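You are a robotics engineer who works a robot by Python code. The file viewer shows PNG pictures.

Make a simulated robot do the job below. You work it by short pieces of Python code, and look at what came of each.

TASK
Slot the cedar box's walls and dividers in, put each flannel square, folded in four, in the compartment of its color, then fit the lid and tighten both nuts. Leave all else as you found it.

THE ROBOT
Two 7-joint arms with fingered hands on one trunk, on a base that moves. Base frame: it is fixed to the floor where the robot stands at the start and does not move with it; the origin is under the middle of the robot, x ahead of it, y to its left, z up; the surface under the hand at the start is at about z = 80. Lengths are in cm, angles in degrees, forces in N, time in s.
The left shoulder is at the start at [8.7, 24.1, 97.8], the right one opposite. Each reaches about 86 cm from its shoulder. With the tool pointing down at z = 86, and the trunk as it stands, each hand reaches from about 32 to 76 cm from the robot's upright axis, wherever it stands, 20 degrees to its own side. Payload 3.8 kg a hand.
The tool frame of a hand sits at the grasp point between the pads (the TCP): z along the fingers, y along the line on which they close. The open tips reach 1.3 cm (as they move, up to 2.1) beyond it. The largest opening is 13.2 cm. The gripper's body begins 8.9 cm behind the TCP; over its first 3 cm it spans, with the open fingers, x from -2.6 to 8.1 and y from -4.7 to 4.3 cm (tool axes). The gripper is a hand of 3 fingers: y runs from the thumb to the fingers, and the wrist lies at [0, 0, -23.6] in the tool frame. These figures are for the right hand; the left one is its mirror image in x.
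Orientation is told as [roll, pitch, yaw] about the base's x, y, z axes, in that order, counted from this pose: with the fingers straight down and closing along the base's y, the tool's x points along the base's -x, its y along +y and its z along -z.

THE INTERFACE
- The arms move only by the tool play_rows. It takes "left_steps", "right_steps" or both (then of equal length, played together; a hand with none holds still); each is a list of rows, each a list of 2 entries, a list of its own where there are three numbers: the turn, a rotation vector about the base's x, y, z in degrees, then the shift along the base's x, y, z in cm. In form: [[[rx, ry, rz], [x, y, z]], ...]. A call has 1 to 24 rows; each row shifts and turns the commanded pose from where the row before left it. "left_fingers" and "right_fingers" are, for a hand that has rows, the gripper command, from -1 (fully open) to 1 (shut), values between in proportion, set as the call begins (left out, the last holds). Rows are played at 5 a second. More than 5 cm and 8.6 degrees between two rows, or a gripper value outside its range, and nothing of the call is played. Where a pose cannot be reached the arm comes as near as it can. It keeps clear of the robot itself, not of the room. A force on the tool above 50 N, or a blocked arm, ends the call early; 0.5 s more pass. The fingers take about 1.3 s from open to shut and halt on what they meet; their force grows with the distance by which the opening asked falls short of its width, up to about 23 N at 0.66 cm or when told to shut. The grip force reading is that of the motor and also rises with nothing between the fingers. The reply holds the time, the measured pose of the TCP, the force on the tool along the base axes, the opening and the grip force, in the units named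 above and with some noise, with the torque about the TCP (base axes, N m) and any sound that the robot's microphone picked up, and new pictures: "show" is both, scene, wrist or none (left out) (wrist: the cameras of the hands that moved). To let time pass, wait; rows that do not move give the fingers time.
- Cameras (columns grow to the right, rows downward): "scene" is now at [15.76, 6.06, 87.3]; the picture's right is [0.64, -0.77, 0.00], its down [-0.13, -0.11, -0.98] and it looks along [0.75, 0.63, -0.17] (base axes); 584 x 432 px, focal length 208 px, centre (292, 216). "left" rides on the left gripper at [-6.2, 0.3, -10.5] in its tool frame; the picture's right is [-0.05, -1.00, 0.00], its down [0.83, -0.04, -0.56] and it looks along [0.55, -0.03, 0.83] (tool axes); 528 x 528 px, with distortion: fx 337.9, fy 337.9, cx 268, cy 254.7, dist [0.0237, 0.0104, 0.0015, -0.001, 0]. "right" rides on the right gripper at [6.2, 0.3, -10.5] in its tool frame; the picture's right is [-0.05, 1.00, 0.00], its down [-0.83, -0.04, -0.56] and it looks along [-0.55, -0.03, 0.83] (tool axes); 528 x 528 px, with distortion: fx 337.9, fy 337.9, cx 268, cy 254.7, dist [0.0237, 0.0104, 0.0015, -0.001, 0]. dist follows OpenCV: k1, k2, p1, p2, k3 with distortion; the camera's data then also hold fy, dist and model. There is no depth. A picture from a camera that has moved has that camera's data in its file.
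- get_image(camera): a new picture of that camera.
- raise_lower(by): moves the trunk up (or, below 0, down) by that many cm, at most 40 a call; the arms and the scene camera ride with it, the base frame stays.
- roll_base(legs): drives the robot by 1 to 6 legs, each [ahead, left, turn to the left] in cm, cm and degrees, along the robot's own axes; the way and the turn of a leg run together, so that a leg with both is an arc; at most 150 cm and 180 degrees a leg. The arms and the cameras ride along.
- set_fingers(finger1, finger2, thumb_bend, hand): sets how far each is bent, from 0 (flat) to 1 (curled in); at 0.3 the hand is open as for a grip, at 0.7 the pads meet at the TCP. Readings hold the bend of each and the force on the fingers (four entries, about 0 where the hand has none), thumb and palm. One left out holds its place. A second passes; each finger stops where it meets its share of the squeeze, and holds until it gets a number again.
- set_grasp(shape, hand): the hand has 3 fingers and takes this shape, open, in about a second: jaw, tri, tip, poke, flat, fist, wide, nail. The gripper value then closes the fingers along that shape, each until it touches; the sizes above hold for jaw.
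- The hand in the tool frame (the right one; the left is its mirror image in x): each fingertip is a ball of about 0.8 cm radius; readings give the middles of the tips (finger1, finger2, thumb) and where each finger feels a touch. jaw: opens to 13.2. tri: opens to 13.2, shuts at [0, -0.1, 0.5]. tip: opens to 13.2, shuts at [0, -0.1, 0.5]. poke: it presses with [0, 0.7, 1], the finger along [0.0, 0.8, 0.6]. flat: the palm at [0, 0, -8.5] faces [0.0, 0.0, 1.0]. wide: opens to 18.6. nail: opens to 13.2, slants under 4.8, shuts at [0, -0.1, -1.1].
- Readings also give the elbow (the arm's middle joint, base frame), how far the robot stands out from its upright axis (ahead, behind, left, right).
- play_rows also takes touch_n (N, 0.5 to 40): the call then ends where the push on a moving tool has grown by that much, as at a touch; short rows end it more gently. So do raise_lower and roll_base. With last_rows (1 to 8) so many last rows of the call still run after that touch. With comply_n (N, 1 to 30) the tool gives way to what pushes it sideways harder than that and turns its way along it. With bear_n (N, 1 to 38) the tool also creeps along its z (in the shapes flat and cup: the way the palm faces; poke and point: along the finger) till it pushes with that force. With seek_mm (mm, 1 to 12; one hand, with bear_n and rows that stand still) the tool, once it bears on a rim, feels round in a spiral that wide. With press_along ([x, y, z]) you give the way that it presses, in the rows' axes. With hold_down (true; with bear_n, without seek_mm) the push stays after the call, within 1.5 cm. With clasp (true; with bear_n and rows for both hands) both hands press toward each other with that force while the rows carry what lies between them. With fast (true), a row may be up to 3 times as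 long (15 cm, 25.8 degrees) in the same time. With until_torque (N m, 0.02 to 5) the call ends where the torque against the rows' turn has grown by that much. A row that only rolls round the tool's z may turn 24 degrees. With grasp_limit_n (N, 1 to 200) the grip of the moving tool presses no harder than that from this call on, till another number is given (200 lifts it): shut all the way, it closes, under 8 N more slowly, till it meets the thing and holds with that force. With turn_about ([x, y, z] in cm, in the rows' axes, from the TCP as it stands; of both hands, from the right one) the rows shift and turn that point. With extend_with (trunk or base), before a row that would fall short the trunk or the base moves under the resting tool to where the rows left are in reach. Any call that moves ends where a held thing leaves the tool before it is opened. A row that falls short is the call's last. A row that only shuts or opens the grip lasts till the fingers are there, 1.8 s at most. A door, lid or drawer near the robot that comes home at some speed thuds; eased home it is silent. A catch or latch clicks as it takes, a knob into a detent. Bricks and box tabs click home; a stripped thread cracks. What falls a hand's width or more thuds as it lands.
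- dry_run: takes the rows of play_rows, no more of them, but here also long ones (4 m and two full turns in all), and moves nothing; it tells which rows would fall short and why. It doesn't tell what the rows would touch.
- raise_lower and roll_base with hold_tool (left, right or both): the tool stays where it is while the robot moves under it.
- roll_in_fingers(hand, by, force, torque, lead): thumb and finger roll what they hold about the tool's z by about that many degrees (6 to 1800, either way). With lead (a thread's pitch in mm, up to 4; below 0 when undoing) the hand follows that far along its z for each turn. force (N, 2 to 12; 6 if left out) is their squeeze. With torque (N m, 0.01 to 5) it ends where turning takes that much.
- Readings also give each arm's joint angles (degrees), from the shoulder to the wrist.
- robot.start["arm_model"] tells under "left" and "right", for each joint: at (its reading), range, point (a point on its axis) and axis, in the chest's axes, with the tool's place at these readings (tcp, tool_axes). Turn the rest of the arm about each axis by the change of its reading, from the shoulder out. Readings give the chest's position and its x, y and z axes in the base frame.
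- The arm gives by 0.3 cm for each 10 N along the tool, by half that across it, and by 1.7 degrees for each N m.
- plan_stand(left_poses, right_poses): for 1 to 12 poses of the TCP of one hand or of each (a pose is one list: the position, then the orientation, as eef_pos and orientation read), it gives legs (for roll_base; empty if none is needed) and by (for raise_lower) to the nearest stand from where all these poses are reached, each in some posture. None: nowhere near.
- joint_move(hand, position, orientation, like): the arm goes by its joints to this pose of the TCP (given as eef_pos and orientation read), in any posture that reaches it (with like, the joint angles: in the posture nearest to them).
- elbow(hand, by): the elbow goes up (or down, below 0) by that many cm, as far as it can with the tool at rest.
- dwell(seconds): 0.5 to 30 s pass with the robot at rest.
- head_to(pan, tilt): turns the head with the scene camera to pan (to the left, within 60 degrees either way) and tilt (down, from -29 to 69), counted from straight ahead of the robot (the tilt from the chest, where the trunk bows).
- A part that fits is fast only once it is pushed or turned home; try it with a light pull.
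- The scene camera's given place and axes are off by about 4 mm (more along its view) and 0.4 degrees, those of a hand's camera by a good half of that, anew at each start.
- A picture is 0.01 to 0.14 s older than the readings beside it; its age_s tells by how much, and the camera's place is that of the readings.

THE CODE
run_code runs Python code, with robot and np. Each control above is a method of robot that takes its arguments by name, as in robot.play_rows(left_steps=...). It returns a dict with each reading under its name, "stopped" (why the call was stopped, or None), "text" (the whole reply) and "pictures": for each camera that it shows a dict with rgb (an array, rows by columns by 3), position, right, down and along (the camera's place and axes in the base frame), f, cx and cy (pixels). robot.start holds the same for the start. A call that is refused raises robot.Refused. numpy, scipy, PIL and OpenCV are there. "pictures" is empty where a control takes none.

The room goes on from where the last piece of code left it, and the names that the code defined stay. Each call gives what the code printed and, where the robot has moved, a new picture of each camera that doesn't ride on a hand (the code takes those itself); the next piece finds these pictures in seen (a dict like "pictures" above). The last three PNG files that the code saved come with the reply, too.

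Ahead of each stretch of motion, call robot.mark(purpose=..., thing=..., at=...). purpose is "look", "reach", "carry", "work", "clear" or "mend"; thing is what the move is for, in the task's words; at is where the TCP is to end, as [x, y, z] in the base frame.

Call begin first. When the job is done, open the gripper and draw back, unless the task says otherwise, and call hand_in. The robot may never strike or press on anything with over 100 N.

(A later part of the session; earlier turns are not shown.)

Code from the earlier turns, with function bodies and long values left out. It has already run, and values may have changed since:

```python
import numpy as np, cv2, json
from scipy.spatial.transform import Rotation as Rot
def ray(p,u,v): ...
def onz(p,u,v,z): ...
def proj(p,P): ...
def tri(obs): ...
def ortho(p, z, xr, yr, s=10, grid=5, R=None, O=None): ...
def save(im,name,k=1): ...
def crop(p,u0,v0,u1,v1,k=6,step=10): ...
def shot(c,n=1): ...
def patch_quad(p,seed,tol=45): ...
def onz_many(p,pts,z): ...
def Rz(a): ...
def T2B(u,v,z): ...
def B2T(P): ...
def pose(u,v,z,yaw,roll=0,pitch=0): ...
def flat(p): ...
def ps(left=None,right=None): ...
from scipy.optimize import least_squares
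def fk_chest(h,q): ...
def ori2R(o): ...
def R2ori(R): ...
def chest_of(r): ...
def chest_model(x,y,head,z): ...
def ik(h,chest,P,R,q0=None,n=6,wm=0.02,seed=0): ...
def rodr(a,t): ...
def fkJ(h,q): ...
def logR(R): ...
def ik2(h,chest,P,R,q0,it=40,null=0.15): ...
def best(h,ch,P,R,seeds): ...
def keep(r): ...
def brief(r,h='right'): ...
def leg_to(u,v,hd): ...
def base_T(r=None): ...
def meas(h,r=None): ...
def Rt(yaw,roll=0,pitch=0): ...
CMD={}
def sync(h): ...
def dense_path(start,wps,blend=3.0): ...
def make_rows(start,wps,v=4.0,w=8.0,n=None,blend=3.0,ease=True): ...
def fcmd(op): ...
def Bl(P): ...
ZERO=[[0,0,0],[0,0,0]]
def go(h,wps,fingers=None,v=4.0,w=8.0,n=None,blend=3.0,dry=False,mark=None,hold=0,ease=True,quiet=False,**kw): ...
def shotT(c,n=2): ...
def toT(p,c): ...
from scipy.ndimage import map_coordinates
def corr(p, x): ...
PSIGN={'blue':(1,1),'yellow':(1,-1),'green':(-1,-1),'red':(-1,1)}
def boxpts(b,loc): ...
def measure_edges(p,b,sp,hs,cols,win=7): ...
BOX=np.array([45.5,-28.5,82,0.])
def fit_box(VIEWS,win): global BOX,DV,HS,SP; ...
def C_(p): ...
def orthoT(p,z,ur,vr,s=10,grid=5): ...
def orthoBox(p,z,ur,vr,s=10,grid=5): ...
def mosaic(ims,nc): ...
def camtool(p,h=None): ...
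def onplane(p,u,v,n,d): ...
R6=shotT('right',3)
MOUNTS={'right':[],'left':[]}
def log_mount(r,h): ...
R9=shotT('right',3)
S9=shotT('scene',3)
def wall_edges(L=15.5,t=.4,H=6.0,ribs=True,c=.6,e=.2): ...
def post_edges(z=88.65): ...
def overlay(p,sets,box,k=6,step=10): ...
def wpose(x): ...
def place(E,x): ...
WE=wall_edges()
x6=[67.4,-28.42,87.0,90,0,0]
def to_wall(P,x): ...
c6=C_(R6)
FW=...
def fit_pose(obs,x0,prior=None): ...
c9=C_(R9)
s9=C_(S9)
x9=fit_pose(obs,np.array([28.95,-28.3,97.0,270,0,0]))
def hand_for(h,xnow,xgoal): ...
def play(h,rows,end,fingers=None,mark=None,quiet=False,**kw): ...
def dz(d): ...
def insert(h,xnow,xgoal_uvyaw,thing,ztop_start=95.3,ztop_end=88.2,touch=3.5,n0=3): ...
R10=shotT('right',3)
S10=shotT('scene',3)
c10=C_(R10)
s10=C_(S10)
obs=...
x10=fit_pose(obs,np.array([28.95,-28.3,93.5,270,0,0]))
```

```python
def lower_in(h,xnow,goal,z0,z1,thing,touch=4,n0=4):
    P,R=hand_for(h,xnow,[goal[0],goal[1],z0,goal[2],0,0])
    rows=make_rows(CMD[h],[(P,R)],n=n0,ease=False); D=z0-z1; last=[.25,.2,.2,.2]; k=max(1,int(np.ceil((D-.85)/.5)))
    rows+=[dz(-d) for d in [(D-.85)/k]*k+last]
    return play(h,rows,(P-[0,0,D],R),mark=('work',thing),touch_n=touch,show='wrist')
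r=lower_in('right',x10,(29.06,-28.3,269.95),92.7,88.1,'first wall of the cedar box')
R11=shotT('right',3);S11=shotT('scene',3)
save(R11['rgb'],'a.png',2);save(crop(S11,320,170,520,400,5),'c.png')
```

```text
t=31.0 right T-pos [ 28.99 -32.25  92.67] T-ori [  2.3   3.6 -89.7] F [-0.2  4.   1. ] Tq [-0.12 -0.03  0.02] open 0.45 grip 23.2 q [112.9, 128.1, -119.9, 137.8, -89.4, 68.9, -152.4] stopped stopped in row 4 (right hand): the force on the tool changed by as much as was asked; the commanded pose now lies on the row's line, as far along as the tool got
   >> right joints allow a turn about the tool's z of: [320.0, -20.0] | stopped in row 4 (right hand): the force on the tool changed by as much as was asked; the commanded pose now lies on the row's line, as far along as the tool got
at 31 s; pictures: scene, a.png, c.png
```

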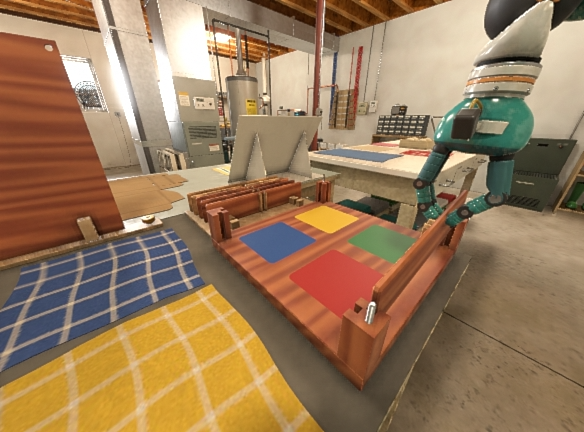

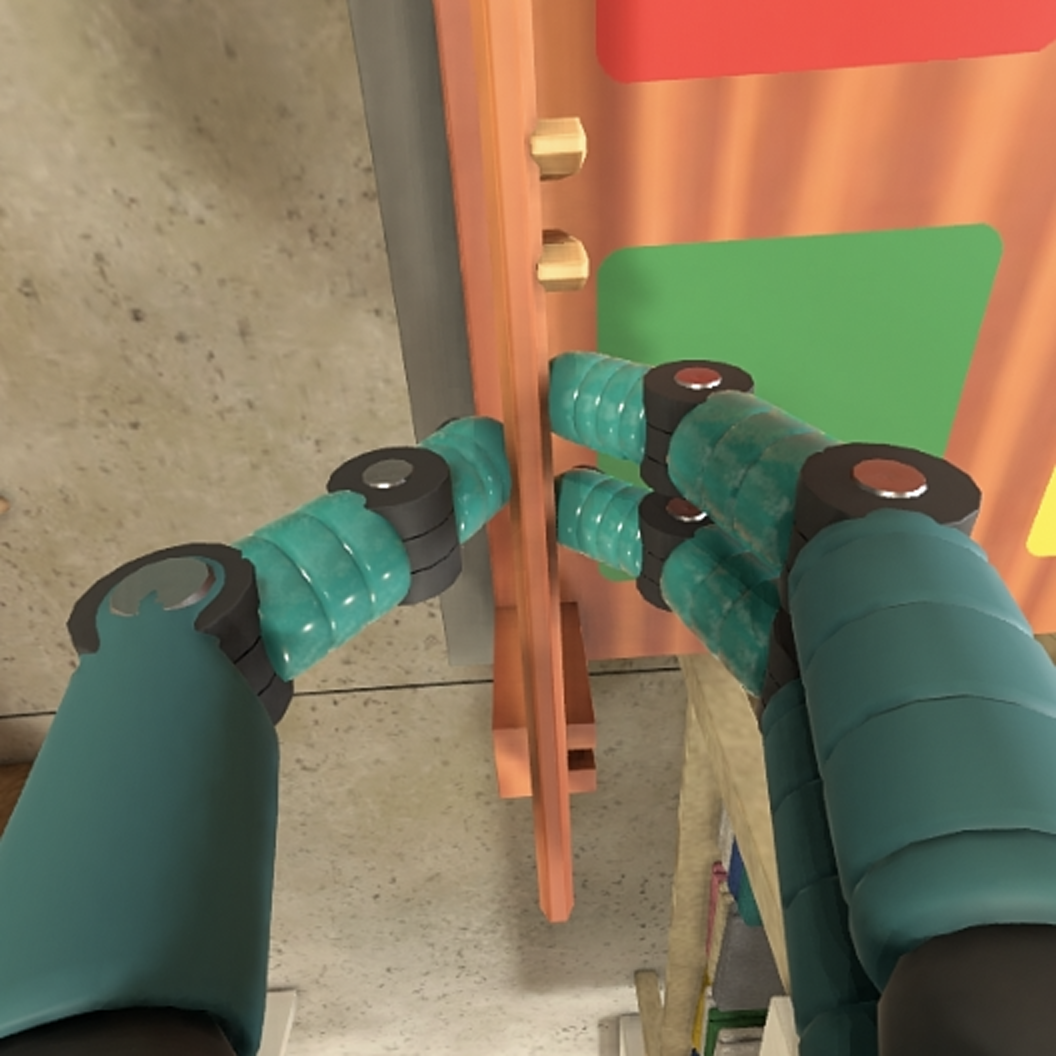

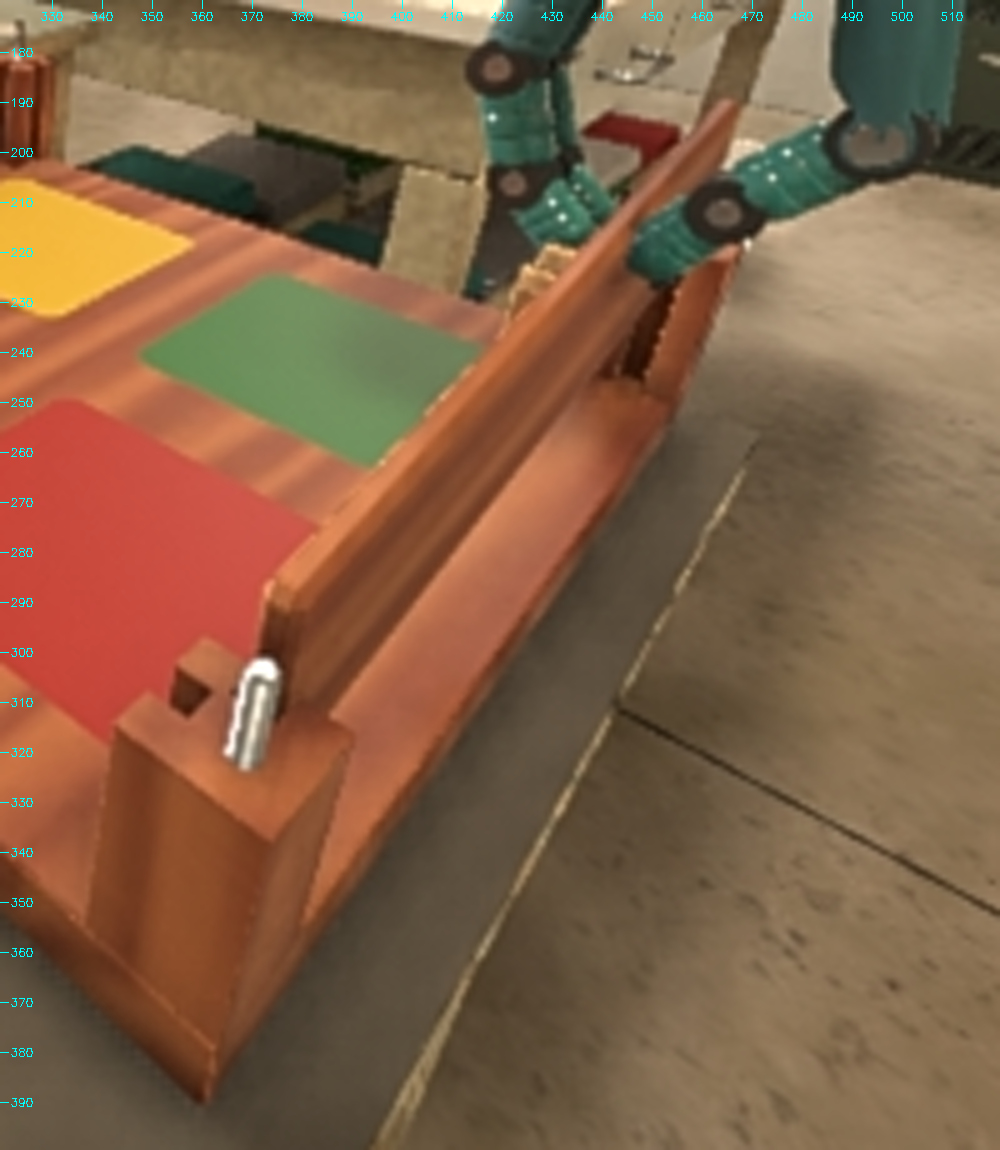

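```python
c11=C_(R11);s11=C_(S11)
save(mosaic([overlay(c11,[],(230,30,320,160),6),overlay(c11,[(post_edges(),(255,255,0))],(230,340,320,470),6)],2),'b.png')
obs=[(c11,FW['A'],(278,460.5),.5),(c11,FW['B'],(277.7,74.5),.5),(c11,FW['C'],(279.5,137.5),.5),(c11,FW['D'],(278,115),1),
 (s11,(-15.5,0,-.3),(375.7,290),1.),(s11,(15.3,0,0),(465,189.5),1.5)]
x11=fit_pose(obs,np.array([28.95,-28.3,93.5,270,0,0]))
print(place(np.array([[-15.5,0,-5.8],[15.5,0,-5.8]]),x11))
save(overlay(s11,[(place(WE,x11),(0,255,255)),(post_edges(),(255,255,0))],(335,175,495,345),6),'c.png')
print(np.round(np.mean(MOUNTS['right'],0),3),np.round(np.std(MOUNTS['right'],0),3))
```

```text
pose [ 28.86 -28.19  92.86 269.98  -4.72  -0.48] sd [0.01 0.01 0.05 0.09 0.2  0.45] res [ 0.  -0.1 -0.2 -0.3  0.2 -0.1  0.1  1.2  0.4 -0.5  0.4  0.7]
[[ 28.81967973 -13.21907546  85.80432281]
 [ 28.80892596 -44.11384948  88.35634611]]
[ 6.2470e+00  3.0800e-01 -1.0405e+01 -5.2000e-02  9.9900e-01  1.0000e-03
 -8.3100e-01 -4.3000e-02 -5.5500e-01 -5.5400e-01 -2.9000e-02  8.3200e-01] [0.05  0.124 0.082 0.001 0.    0.001 0.001 0.001 0.001 0.001 0.001 0.001]
at 31 s; pictures: b.png, c.png
```

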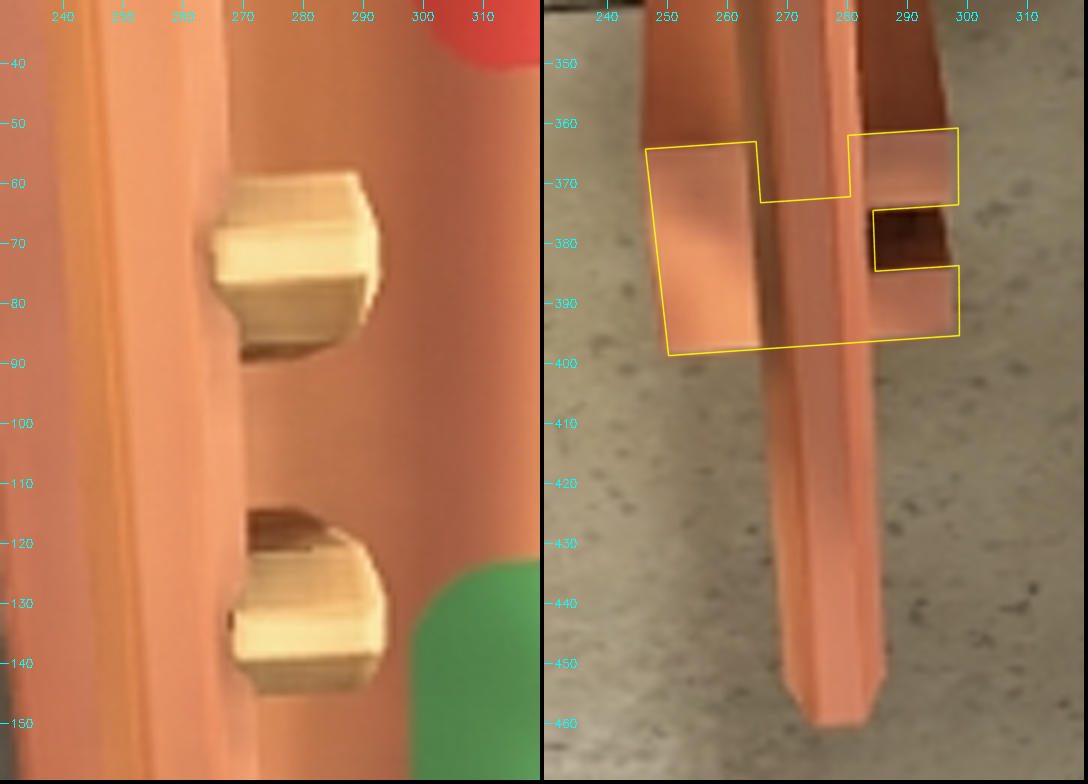

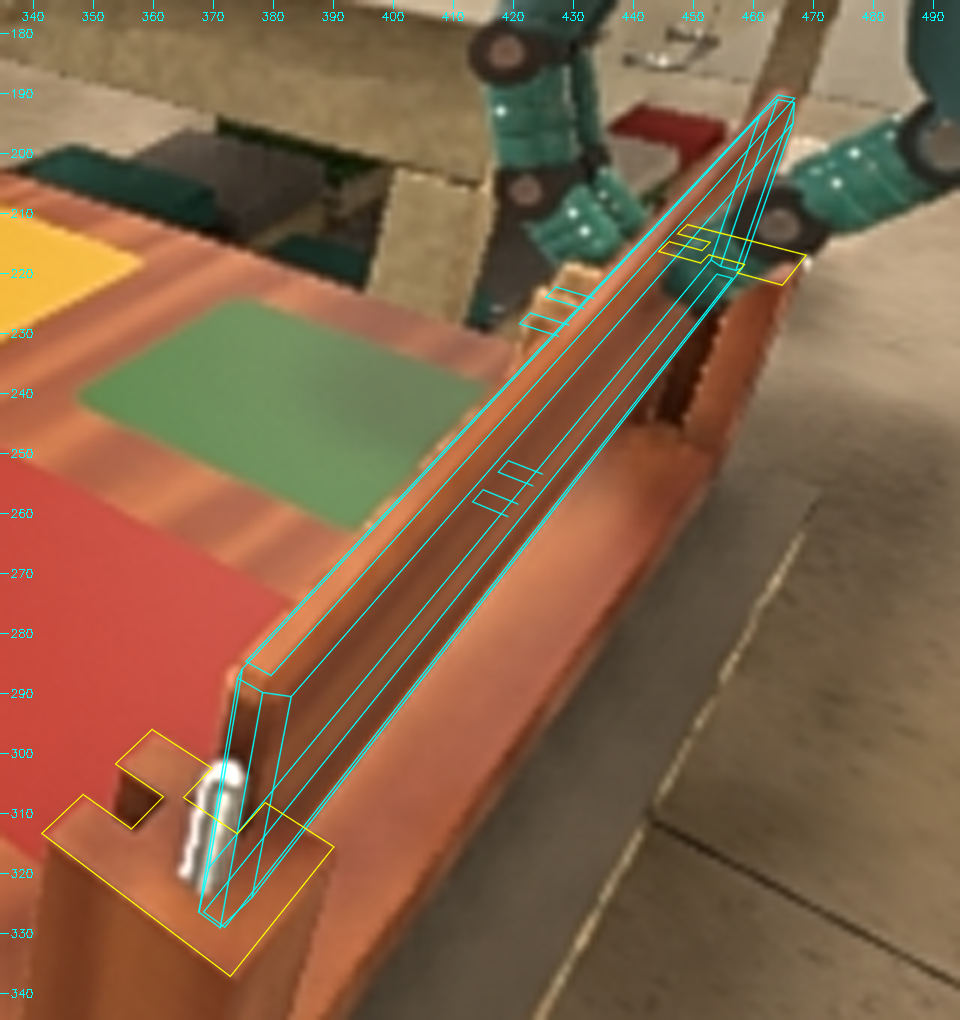

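```python
xa=x11.copy(); xa[1]+=0.28; xa[2]+=0.1
Pa,Ra=hand_for('right',x11,xa)
xb=np.array([x11[0],-28.27,91.8,270,0,0]); Pb,Rb=hand_for('right',x11,xb)
rows=make_rows(CMD['right'],[(Pa,Ra)],n=2,ease=False)+[ZERO]+make_rows((Pa,Ra),[(Pb,Rb)],n=5,ease=False)
r=play('right',rows,(Pb,Rb),mark=('mend','first wall of the cedar box'),touch_n=6,show='wrist')
R12=shotT('right',3);S12=shotT('scene',3)
save(R12['rgb'],'a.png',2);save(crop(S12,320,170,520,400,5),'c.png')
```

```text
t=32.8 right T-pos [ 28.99 -32.16  92.24] T-ori [  2.6   6.1 -89.7] F [0.4 3.1 1.1] Tq [-0.11  0.02  0.01] open 0.45 grip 22.9 q [112.3, 128.8, -120.5, 136.6, -87.4, 66.9, -155.1] stopped stopped in row 7 (right hand): the force on the tool changed by as much as was asked; the commanded pose now lies on the row's line, as far along as the tool got
   >> right joints allow a turn about the tool's z of: [330.0, -10.0] | stopped in row 7 (right hand): the force on the tool changed by as much as was asked; the commanded pose now lies on the row's line, as far along as the tool got
at 33 s; pictures: scene, a.png, c.png
```

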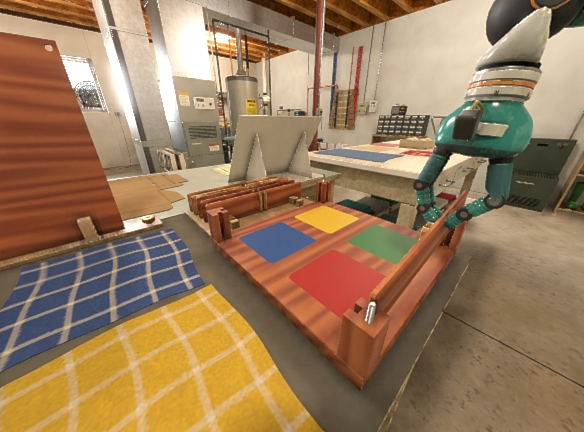

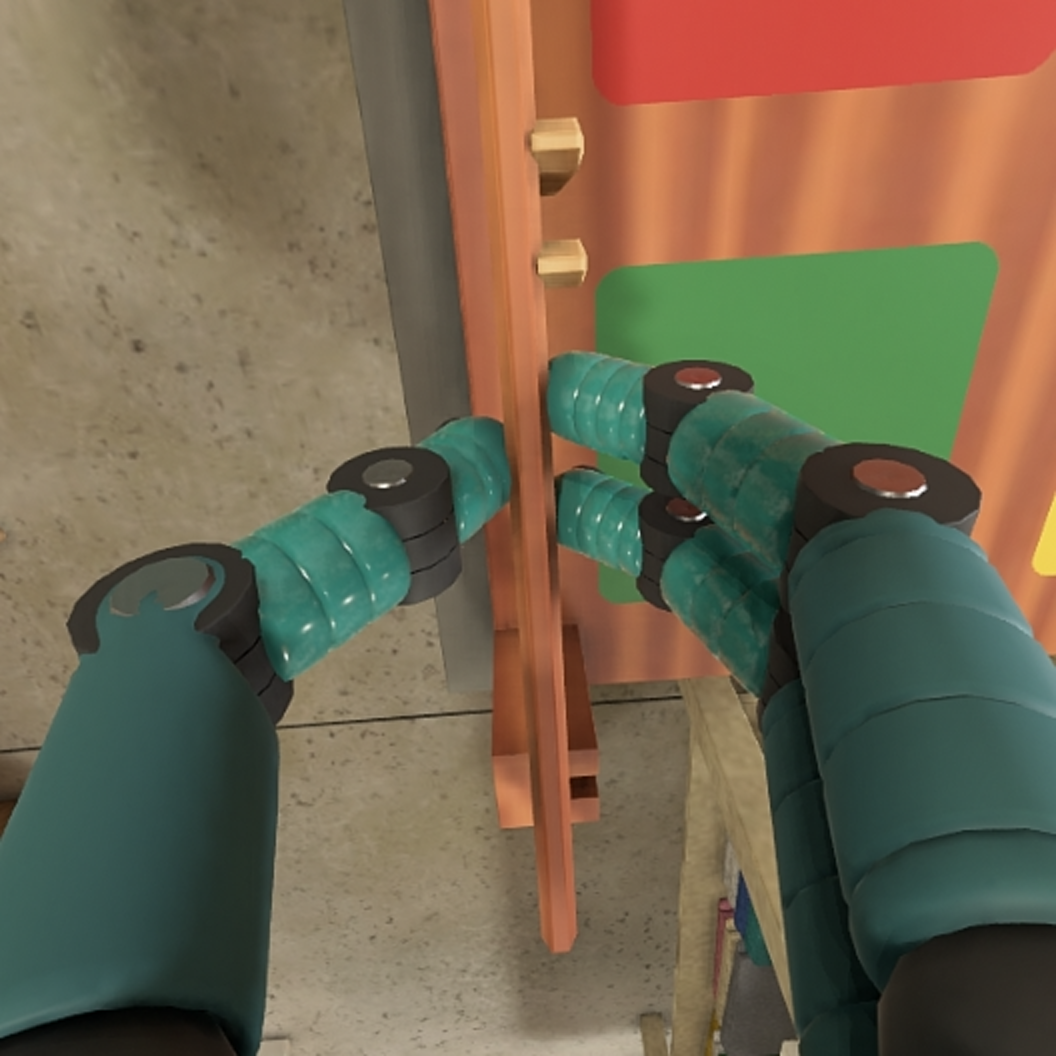

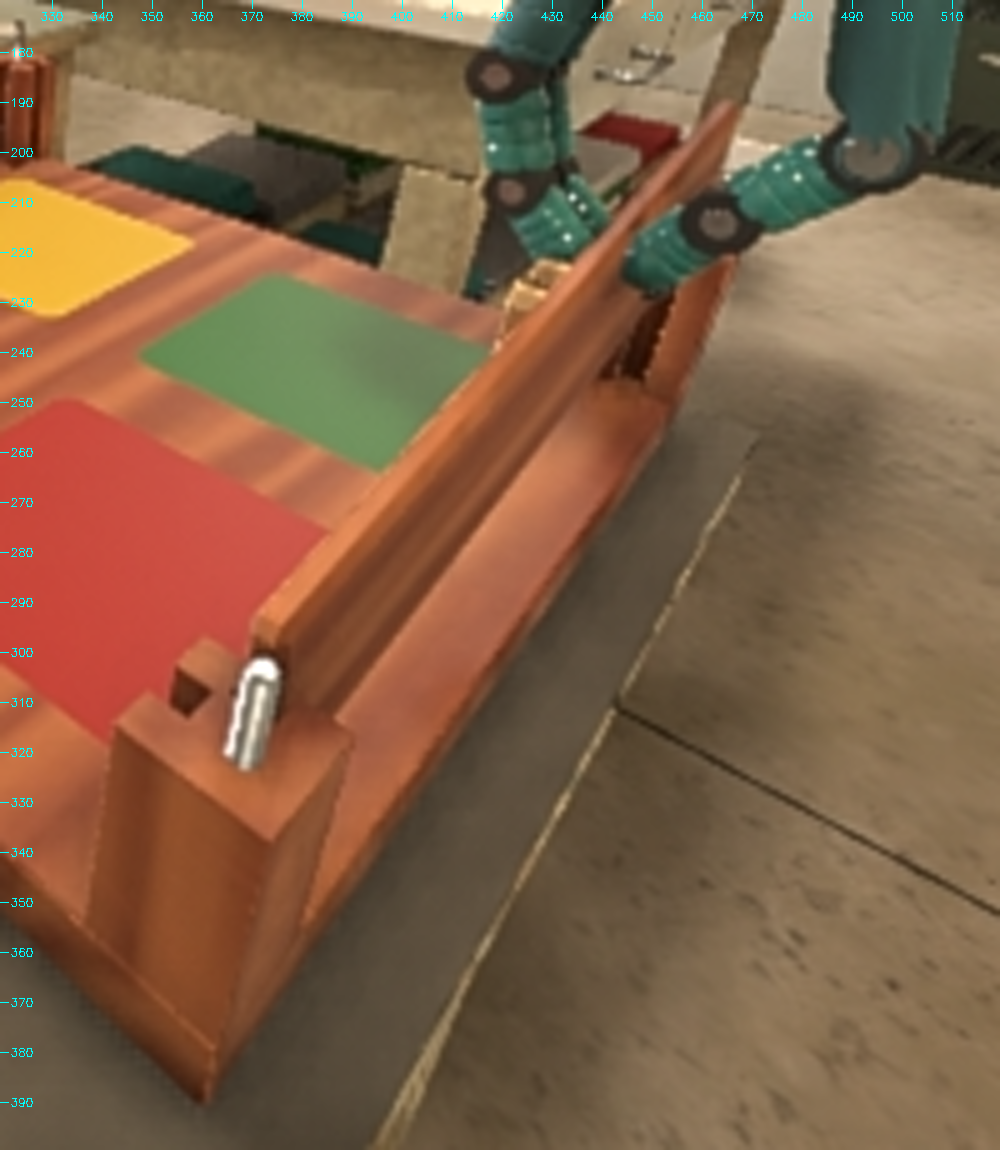

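```python
def edge_meas(p,segs,win=3,step=0.5,minc=18):
    im=p['rgb'].astype(float); out=[]
    for a,b in segs:
        L=np.linalg.norm(b-a); n=max(1,int(L/step))
        for s in (np.arange(n)+.5)/n:
            X=a+s*(b-a); uv=proj(p,X); t2=proj(p,X+(b-a)/L*.05)-uv
            if uv[0]<-5000 or np.linalg.norm(t2)<1e-6: continue
            t2/=np.linalg.norm(t2); n2=np.array([t2[1],-t2[0]])
            ds=np.arange(-win-1.5,win+1.51,.25); pts=uv+ds[:,None]*n2
            if pts.min()<2 or pts[:,0].max()>im.shape[1]-3 or pts[:,1].max()>im.shape[0]-3: continue
            pr=np.mean([np.stack([map_coordinates(im[...,k],[pts[:,1]+o*t2[1],pts[:,0]+o*t2[0]],order=1) for k in range(3)],-1) for o in(-1,0,1)],0)
            g=np.linalg.norm(np.gradient(pr,axis=0),axis=1); i=int(np.argmax(g[6:-6]))+6
            if i<=6 or i>=len(ds)-7: continue
            A=pr[i-6];B=pr[i+6]
            if np.linalg.norm(A-B)<minc: continue
            f=(pr[i-6:i+7]-A)@(B-A)/((B-A)@(B-A)); d=ds[i-6]+np.trapezoid(1-f,dx=.25)
            out.append(np.r_[X,uv+d*n2,n2])
    return np.array(out).reshape(-1,7)
def patch_segs():
    S=[]
    for su,sv in PSIGN.values():
        for n in [(1,0),(-1,0),(0,1),(0,-1)]:
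            n=np.array([*n,0.]);t=np.array([-n[1],n[0],0]);c=np.array([su*8,sv*8,0])+n*6.0
            S.append((boxpts(BOX,c-t*4.8),boxpts(BOX,c+t*4.8)))
    return S
def refine(p,segs=None,verbose=True,sp=.1,sr=.1):
    q=C_(p); x=np.zeros(6); segs=segs if segs is not None else patch_segs()+[tuple(e) for e in post_edges()]
    for win in(4,2):
        E=edge_meas(corr(q,x),segs,win)
        if len(E)<8: print('few edges');break
        f=lambda x:np.r_[np.sum((proj(corr(q,x),E[:,:3])-E[:,3:5])*E[:,5:7],1)/.6,x/[sr,sr,sr,sp,sp,sp]]
        s=least_squares(f,x,loss='cauchy',f_scale=1.0); x=s.x
    if verbose and len(E)>=8: print('refine',np.round(x,2),len(E),'med',np.round(np.median(np.abs(s.fun[:-6]))*.6,2))
    return corr(q,x)
for p in (R9,R10,R11): refine(p)
c12=refine(R12);s12=refine(S12,sp=.15,sr=.15)
save(mosaic([overlay(c12,[],(230,30,320,160),6),overlay(c12,[(post_edges(),(255,255,0))],(230,360,320,490),6)],2),'b.png')
obs=[(c12,FW['A'],(279.5,476),.5),(c12,FW['B'],(277,73.5),.5),(c12,FW['C'],(279,135),.7),
 (s12,(-15.5,0,-.3),(373.7,297.5),1.),(s12,(15.3,0,0),(465,189.5),1.5)]
x12=fit_pose(obs,np.array([28.95,-28.3,93.5,270,-6,0]),prior=np.array([1,1,1,1,5,.7]))
print(place(np.array([[-15.55,0,-5.8],[15.55,0,-5.8]]),x12))
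```

```text
refine [-0.08 -0.12  0.18 -0.01  0.06  0.03] 107 med 0.11
refine [-0.   -0.02  0.04 -0.1   0.01 -0.01] 91 med 0.11
refine [-0.03 -0.07 -0.02  0.08 -0.04 -0.06] 91 med 0.12
refine [-0.02 -0.02  0.06  0.03 -0.03  0.01] 91 med 0.14
refine [-0.07  0.02  0.04 -0.04 -0.04  0.06] 375 med 0.2
pose [ 2.8960e+01 -2.8040e+01  9.2390e+01  2.6985e+02 -6.4600e+00 -1.0000e-02] sd [0.01 0.01 0.06 0.09 0.24 0.7 ] res [ 0.2  0.1 -0.3  0.1  0.2 -0.1 -0.6 -0.3  0.2  0.7  0.   0.3 -1.1 -0.1
 -0.1 -0. ]
[[ 28.99984131 -13.23912524  84.87907819]
 [ 28.91985845 -44.14126311  88.38071752]]
at 33 s; pictures: b.png
```

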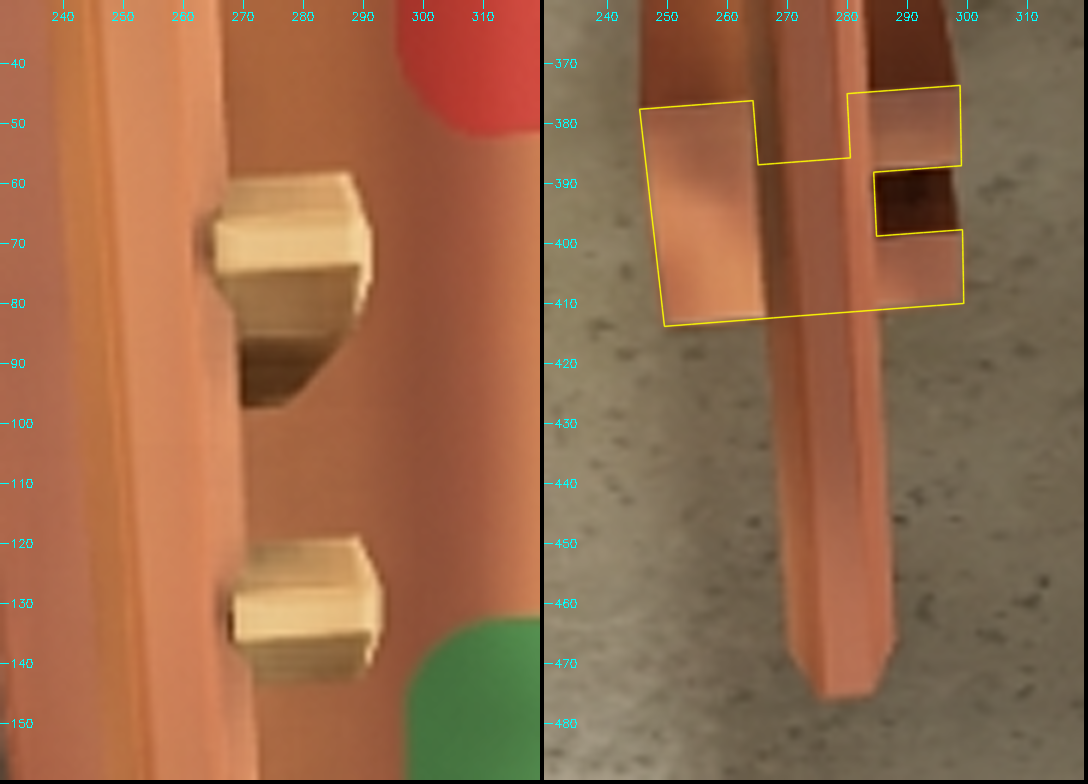

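```python
c9,c10,c11=[refine(p,verbose=False) for p in (R9,R10,R11)]
s9,s10,s11=[refine(p,verbose=False,sp=.15,sr=.15) for p in (S9,S10,S11)]
for c,s,A,B,Cc,D,sl,sr_ in [(c9,s9,(277.5,436),(279.3,78.3),(281.3,142),(280.3,103),(383.2,241.5),(472.5,169.5)),
 (c10,s10,(277.5,445.5),(278,75),(280,138.5),(279,107.3),(377.3,280),(465,189)),
 (c11,s11,(278,460.5),(277.5,72),(279.5,134.7),(279,114.3),(375.7,290),(465,189.5)),
 (c12,s12,(279.8,475.5),(277,70.5),(279.3,132),None,(373.7,297.5),(465,189.5))]:
    obs=[(c,FW['A'],A,.5),(c,FW['B'],B,.5),(c,FW['C'],Cc,.5),(s,(-15.5,0,-.3),sl,1.),(s,(15.3,0,0),sr_,1.5)]
    if D: obs.append((c,FW['D'],D,.8))
    xx=fit_pose(obs,np.array([28.95,-28.3,93.5,270,-3,0]),prior=np.array([1,1,5,1,5,1]))
    print(np.round(place(np.array([[-15.55,0,-5.8],[15.55,0,-5.8]]),xx),2))
x12=xx
```

```text
pose [ 29.07 -28.28  97.06 269.72  -1.99  -1.9 ] sd [0.01 0.01 0.04 0.09 0.15 0.33] res [-0.4 -0.1  0.5 -0.8 -0.4  1.1  1.1  0.9 -0.   0.7  0.6 -0.1  0.1  0.
  0.7 -0.3  0.2 -1.9]
[[ 28.95 -12.94  90.73]
 [ 28.8  -44.02  91.8 ]]
pose [ 29.   -28.2   93.43 269.99  -3.03  -0.72] sd [0.01 0.01 0.05 0.09 0.18 0.34] res [ 0.  -0.2  0.1 -0.9 -0.2  1.1 -0.1  0.6  0.4  0.4  0.2  0.1  0.   0.1
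 -0.  -0.  -0.  -0.7]
[[ 28.93 -12.97  86.81]
 [ 28.92 -44.03  88.45]]
pose [ 2.8930e+01 -2.8070e+01  9.2900e+01  2.6998e+02 -4.8800e+00 -1.0000e-01] sd [0.01 0.01 0.05 0.09 0.19 0.34] res [ 0.1 -0.2 -0.  -0.9 -0.   0.9 -0.2  0.2  0.3  0.4  0.   0.7 -0.   0.2
 -0.1 -0.  -0.4 -0.1]
[[ 28.93 -13.07  85.79]
 [ 28.91 -44.05  88.44]]
pose [ 2.8970e+01 -2.7960e+01  9.2410e+01  2.6989e+02 -6.4800e+00 -8.0000e-02] sd [0.01 0.01 0.06 0.09 0.23 1.  ] res [ 0.2  0.  -0.2 -0.3 -0.1  0.5 -1.   0.   0.1  0.7  0.   0.3 -0.2 -0.1
 -0.7 -0.1]
[[ 28.99 -13.16  84.9 ]
 [ 28.93 -44.06  88.4 ]]
at 33 s; pictures: none, as the robot has not moved
```

```python
def wall_pose_from_corner(corner_local,corner_world,yaw,pitch,roll=0):
    R=Rot.from_euler('ZYX',[yaw,pitch,roll],degrees=True).as_matrix(); P=np.array(corner_world)-R@np.array(corner_local); return np.r_[P,yaw,pitch,roll]
xa=wall_pose_from_corner([15.55,0,-5.8],[28.93,-43.9,88.95],269.9,-2.0)
Pa,Ra=hand_for('right',x12,xa); print(xa,Pa,R2ori(Ra))
rows=make_rows(CMD['right'],[(Pa,Ra)],n=5,ease=False)+[ZERO]*3
r=play('right',rows,(Pa,Ra),mark=('mend','first wall of the cedar box'),touch_n=8,show='wrist')
R13=shotT('right',3);S13=shotT('scene',3)
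c13=refine(R13);s13=refine(S13,sp=.15,sr=.15)
save(mosaic([overlay(c13,[],(230,30,320,160),6),overlay(c13,[(post_edges(),(255,255,0))],(230,360,320,490),6)],2),'b.png')
save(overlay(s13,[(place(WE,xa),(0,255,255))],(335,175,495,345),6),'c.png')
```

```text
[ 28.95747661 -28.15707954  94.20377962 269.9         -2.
   0.        ] [ 28.98566455 -32.33317903  93.70365293] [  2.70918618  10.57606298 -89.67138773]
t=34.5 right T-pos [ 29.04 -32.48  93.61] T-ori [  2.8  11.4 -90. ] F [ 0.3 -0.6 -0.6] Tq [-0.04  0.04 -0.01] open 0.45 grip 23.1 q [113.2, 131.5, -118.8, 133.0, -79.3, 68.4, -162.3] stopped None
   >> right joints allow a turn about the tool's z of: [330.0, -10.0]
refine [-0.01 -0.05  0.17 -0.01 -0.01 -0.04] 105 med 0.15
refine [-0.14  0.12  0.   -0.12 -0.11 -0.01] 379 med 0.19
at 35 s; pictures: scene, b.png, c.png
```

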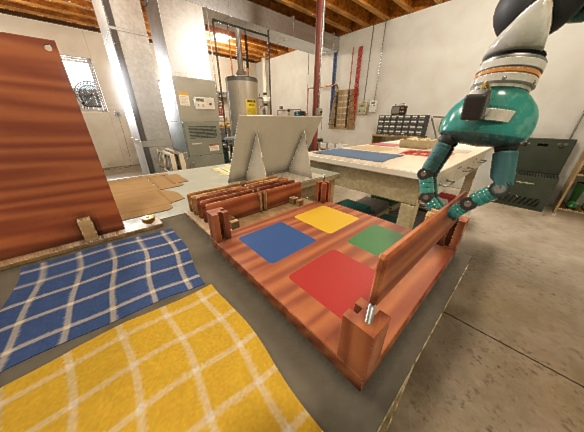

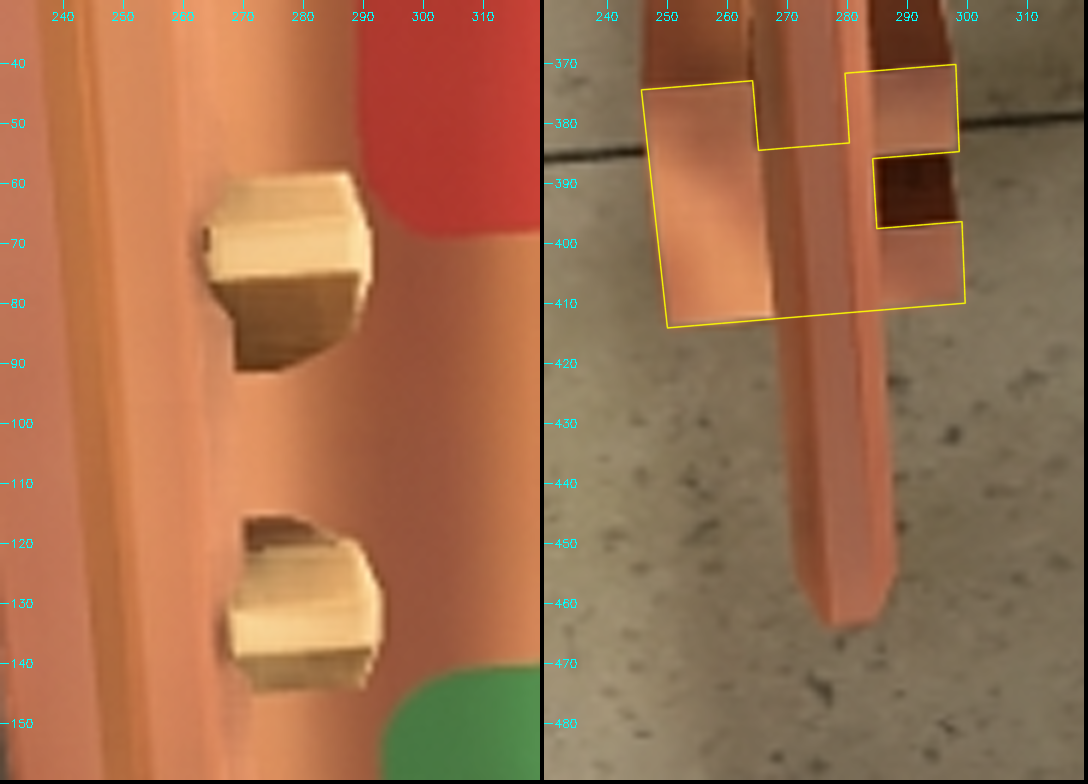

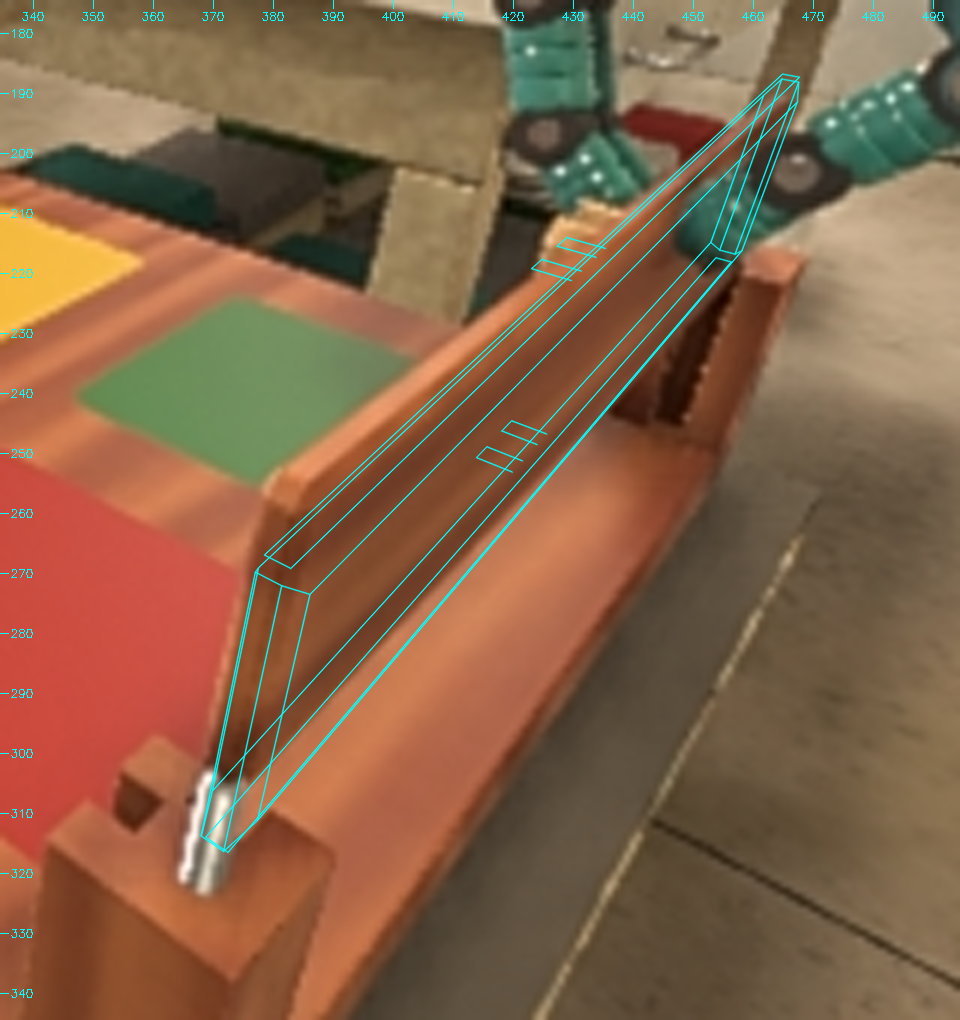

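```python
obs=[(c13,FW['A'],(281.5,463.7),.5),(c13,FW['B'],(276.3,71.5),.5),(c13,FW['C'],(278.8,134),.5),(c13,FW['D'],(278,115.3),.8),(s13,(-15.5,0,-.3),(381.3,257),1.)]
x13=fit_pose(obs,np.array([28.95,-28.3,94.5,270,0,0]),prior=np.array([1,1,5,1,5,1]))
print(np.round(place(np.array([[-15.55,0,-5.8],[15.55,0,-5.8]]),x13),2))
WE=wall_edges(L=15.55,H=5.85,c=.35)
save(overlay(s13,[(place(WE,x13),(0,255,255)),(post_edges(),(255,255,0))],(335,175,495,345),6),'c.png')
save(crop(S13,430,170,490,250,14,5),'b.png')
```

```text
pose [ 2.9020e+01 -2.8360e+01  9.4490e+01  2.7002e+02  2.1500e+00  1.0000e-01] sd [0.01 0.01 0.04 0.09 0.16 0.35] res [-0.5 -0.3  0.1 -1.1  0.5  0.9 -0.   1.   1.5  0.7  0.1 -0.1 -0.   0.
  0.4  0.1]
[[ 29.02 -12.6   89.27]
 [ 29.03 -43.68  88.11]]
at 35 s; pictures: c.png, b.png
```

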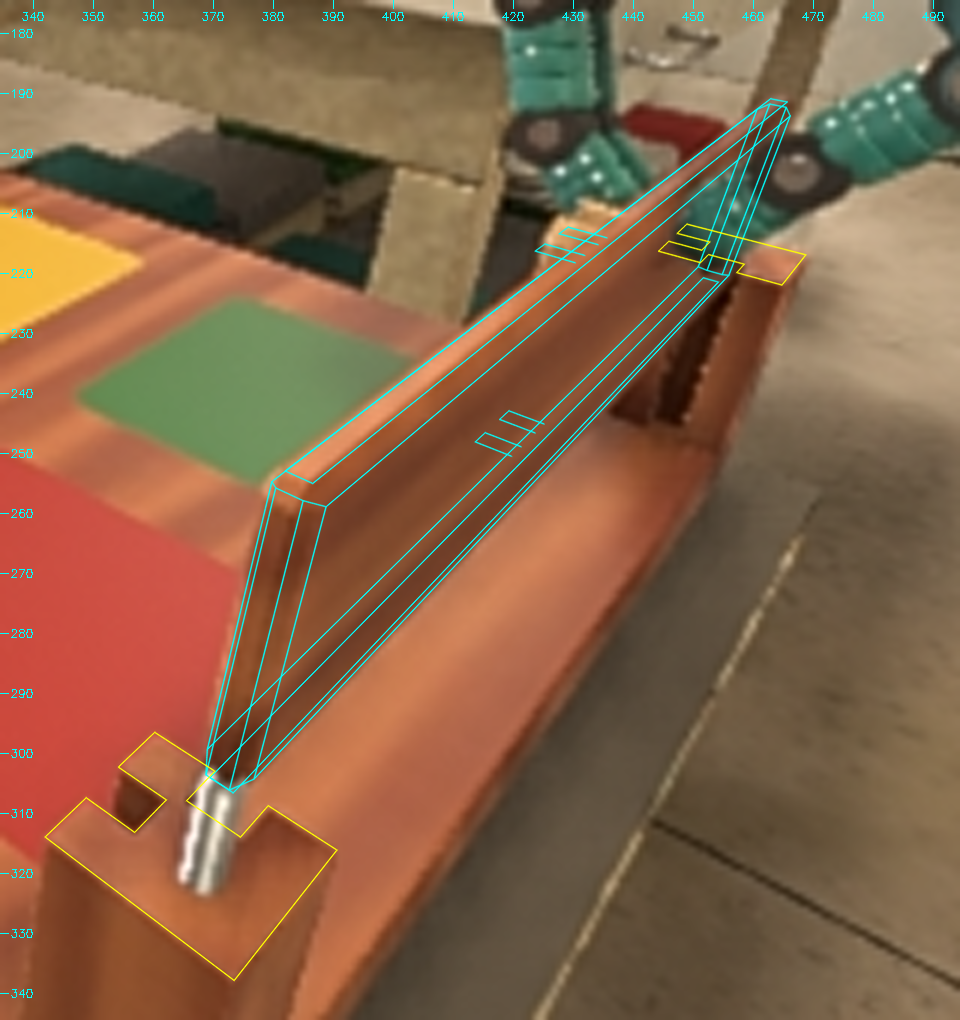

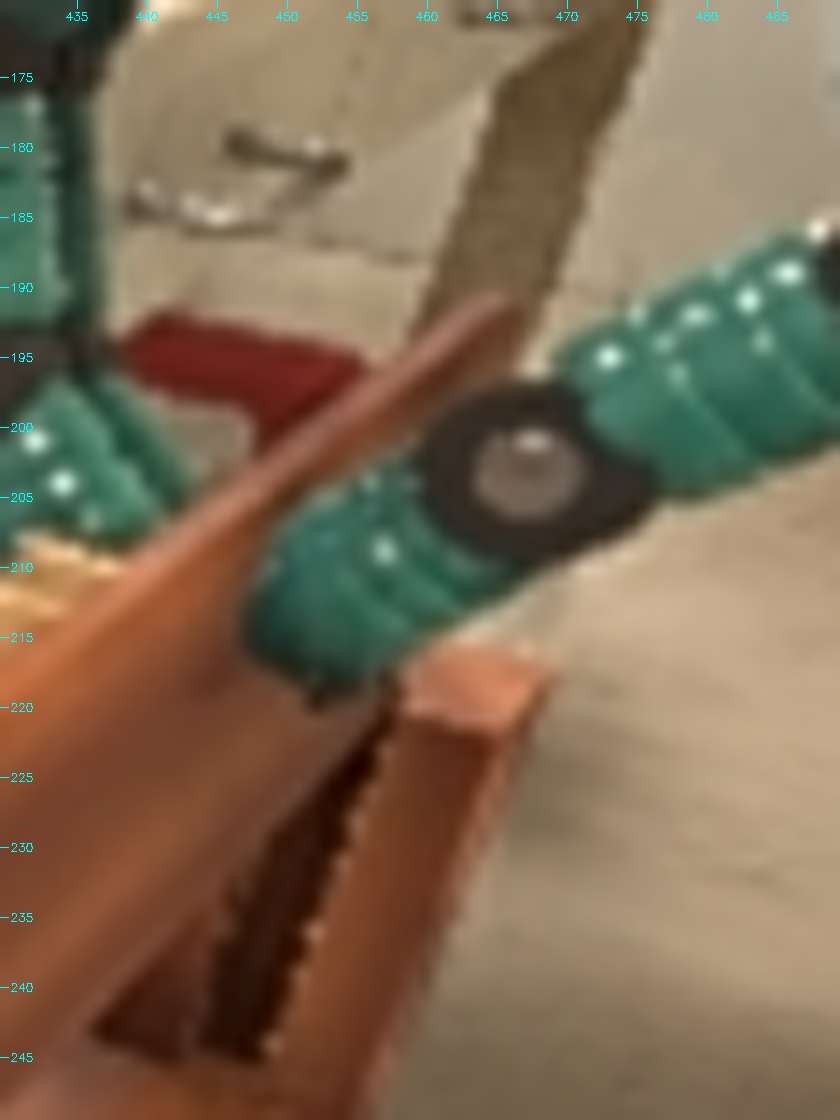

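```python
xa=x13.copy(); xa[0]=28.97; xa[1]-=0.17; xa[3]=269.9
Pa,Ra=hand_for('right',x13,xa); Pb,Rb=hand_for('right',x13,[28.96,-28.31,93.8,269.9,0,0])
D=93.8-88.0
rows=make_rows(CMD['right'],[(Pa,Ra)],n=2,ease=False)+make_rows((Pa,Ra),[(Pb,Rb)],n=4,ease=False)+[dz(-d) for d in [.3,.3]+[(D-1.45)/9]*9+[.25,.2,.2,.2]]
r=play('right',rows,(Pb-[0,0,D],Rb),mark=('work','first wall of the cedar box'),touch_n=3.5,show='wrist')
R14=shotT('right',3);S14=shotT('scene',3)
save(R14['rgb'],'a.png',2);save(crop(S14,320,170,520,400,5),'c.png')
```

```text
t=39.3 right T-pos [ 29.03 -32.42  87.73] T-ori [  2.9   9.5 -90.2] F [-0.3 -0.1  0.8] Tq [-0.02  0.01  0.  ] open 0.49 grip 23.3 q [105.2, 124.2, -125.3, 132.6, -87.7, 54.1, -158.4] stopped stopped in row 21 (right hand): the force on the tool changed by as much as was asked; the commanded pose now lies on the row's line, as far along as the tool got
   >> right joints allow a turn about the tool's z of: [330.0, -10.0] | stopped in row 21 (right hand): the force on the tool changed by as much as was asked; the commanded pose now lies on the row's line, as far along as the tool got
at 39 s; pictures: scene, a.png, c.png
```

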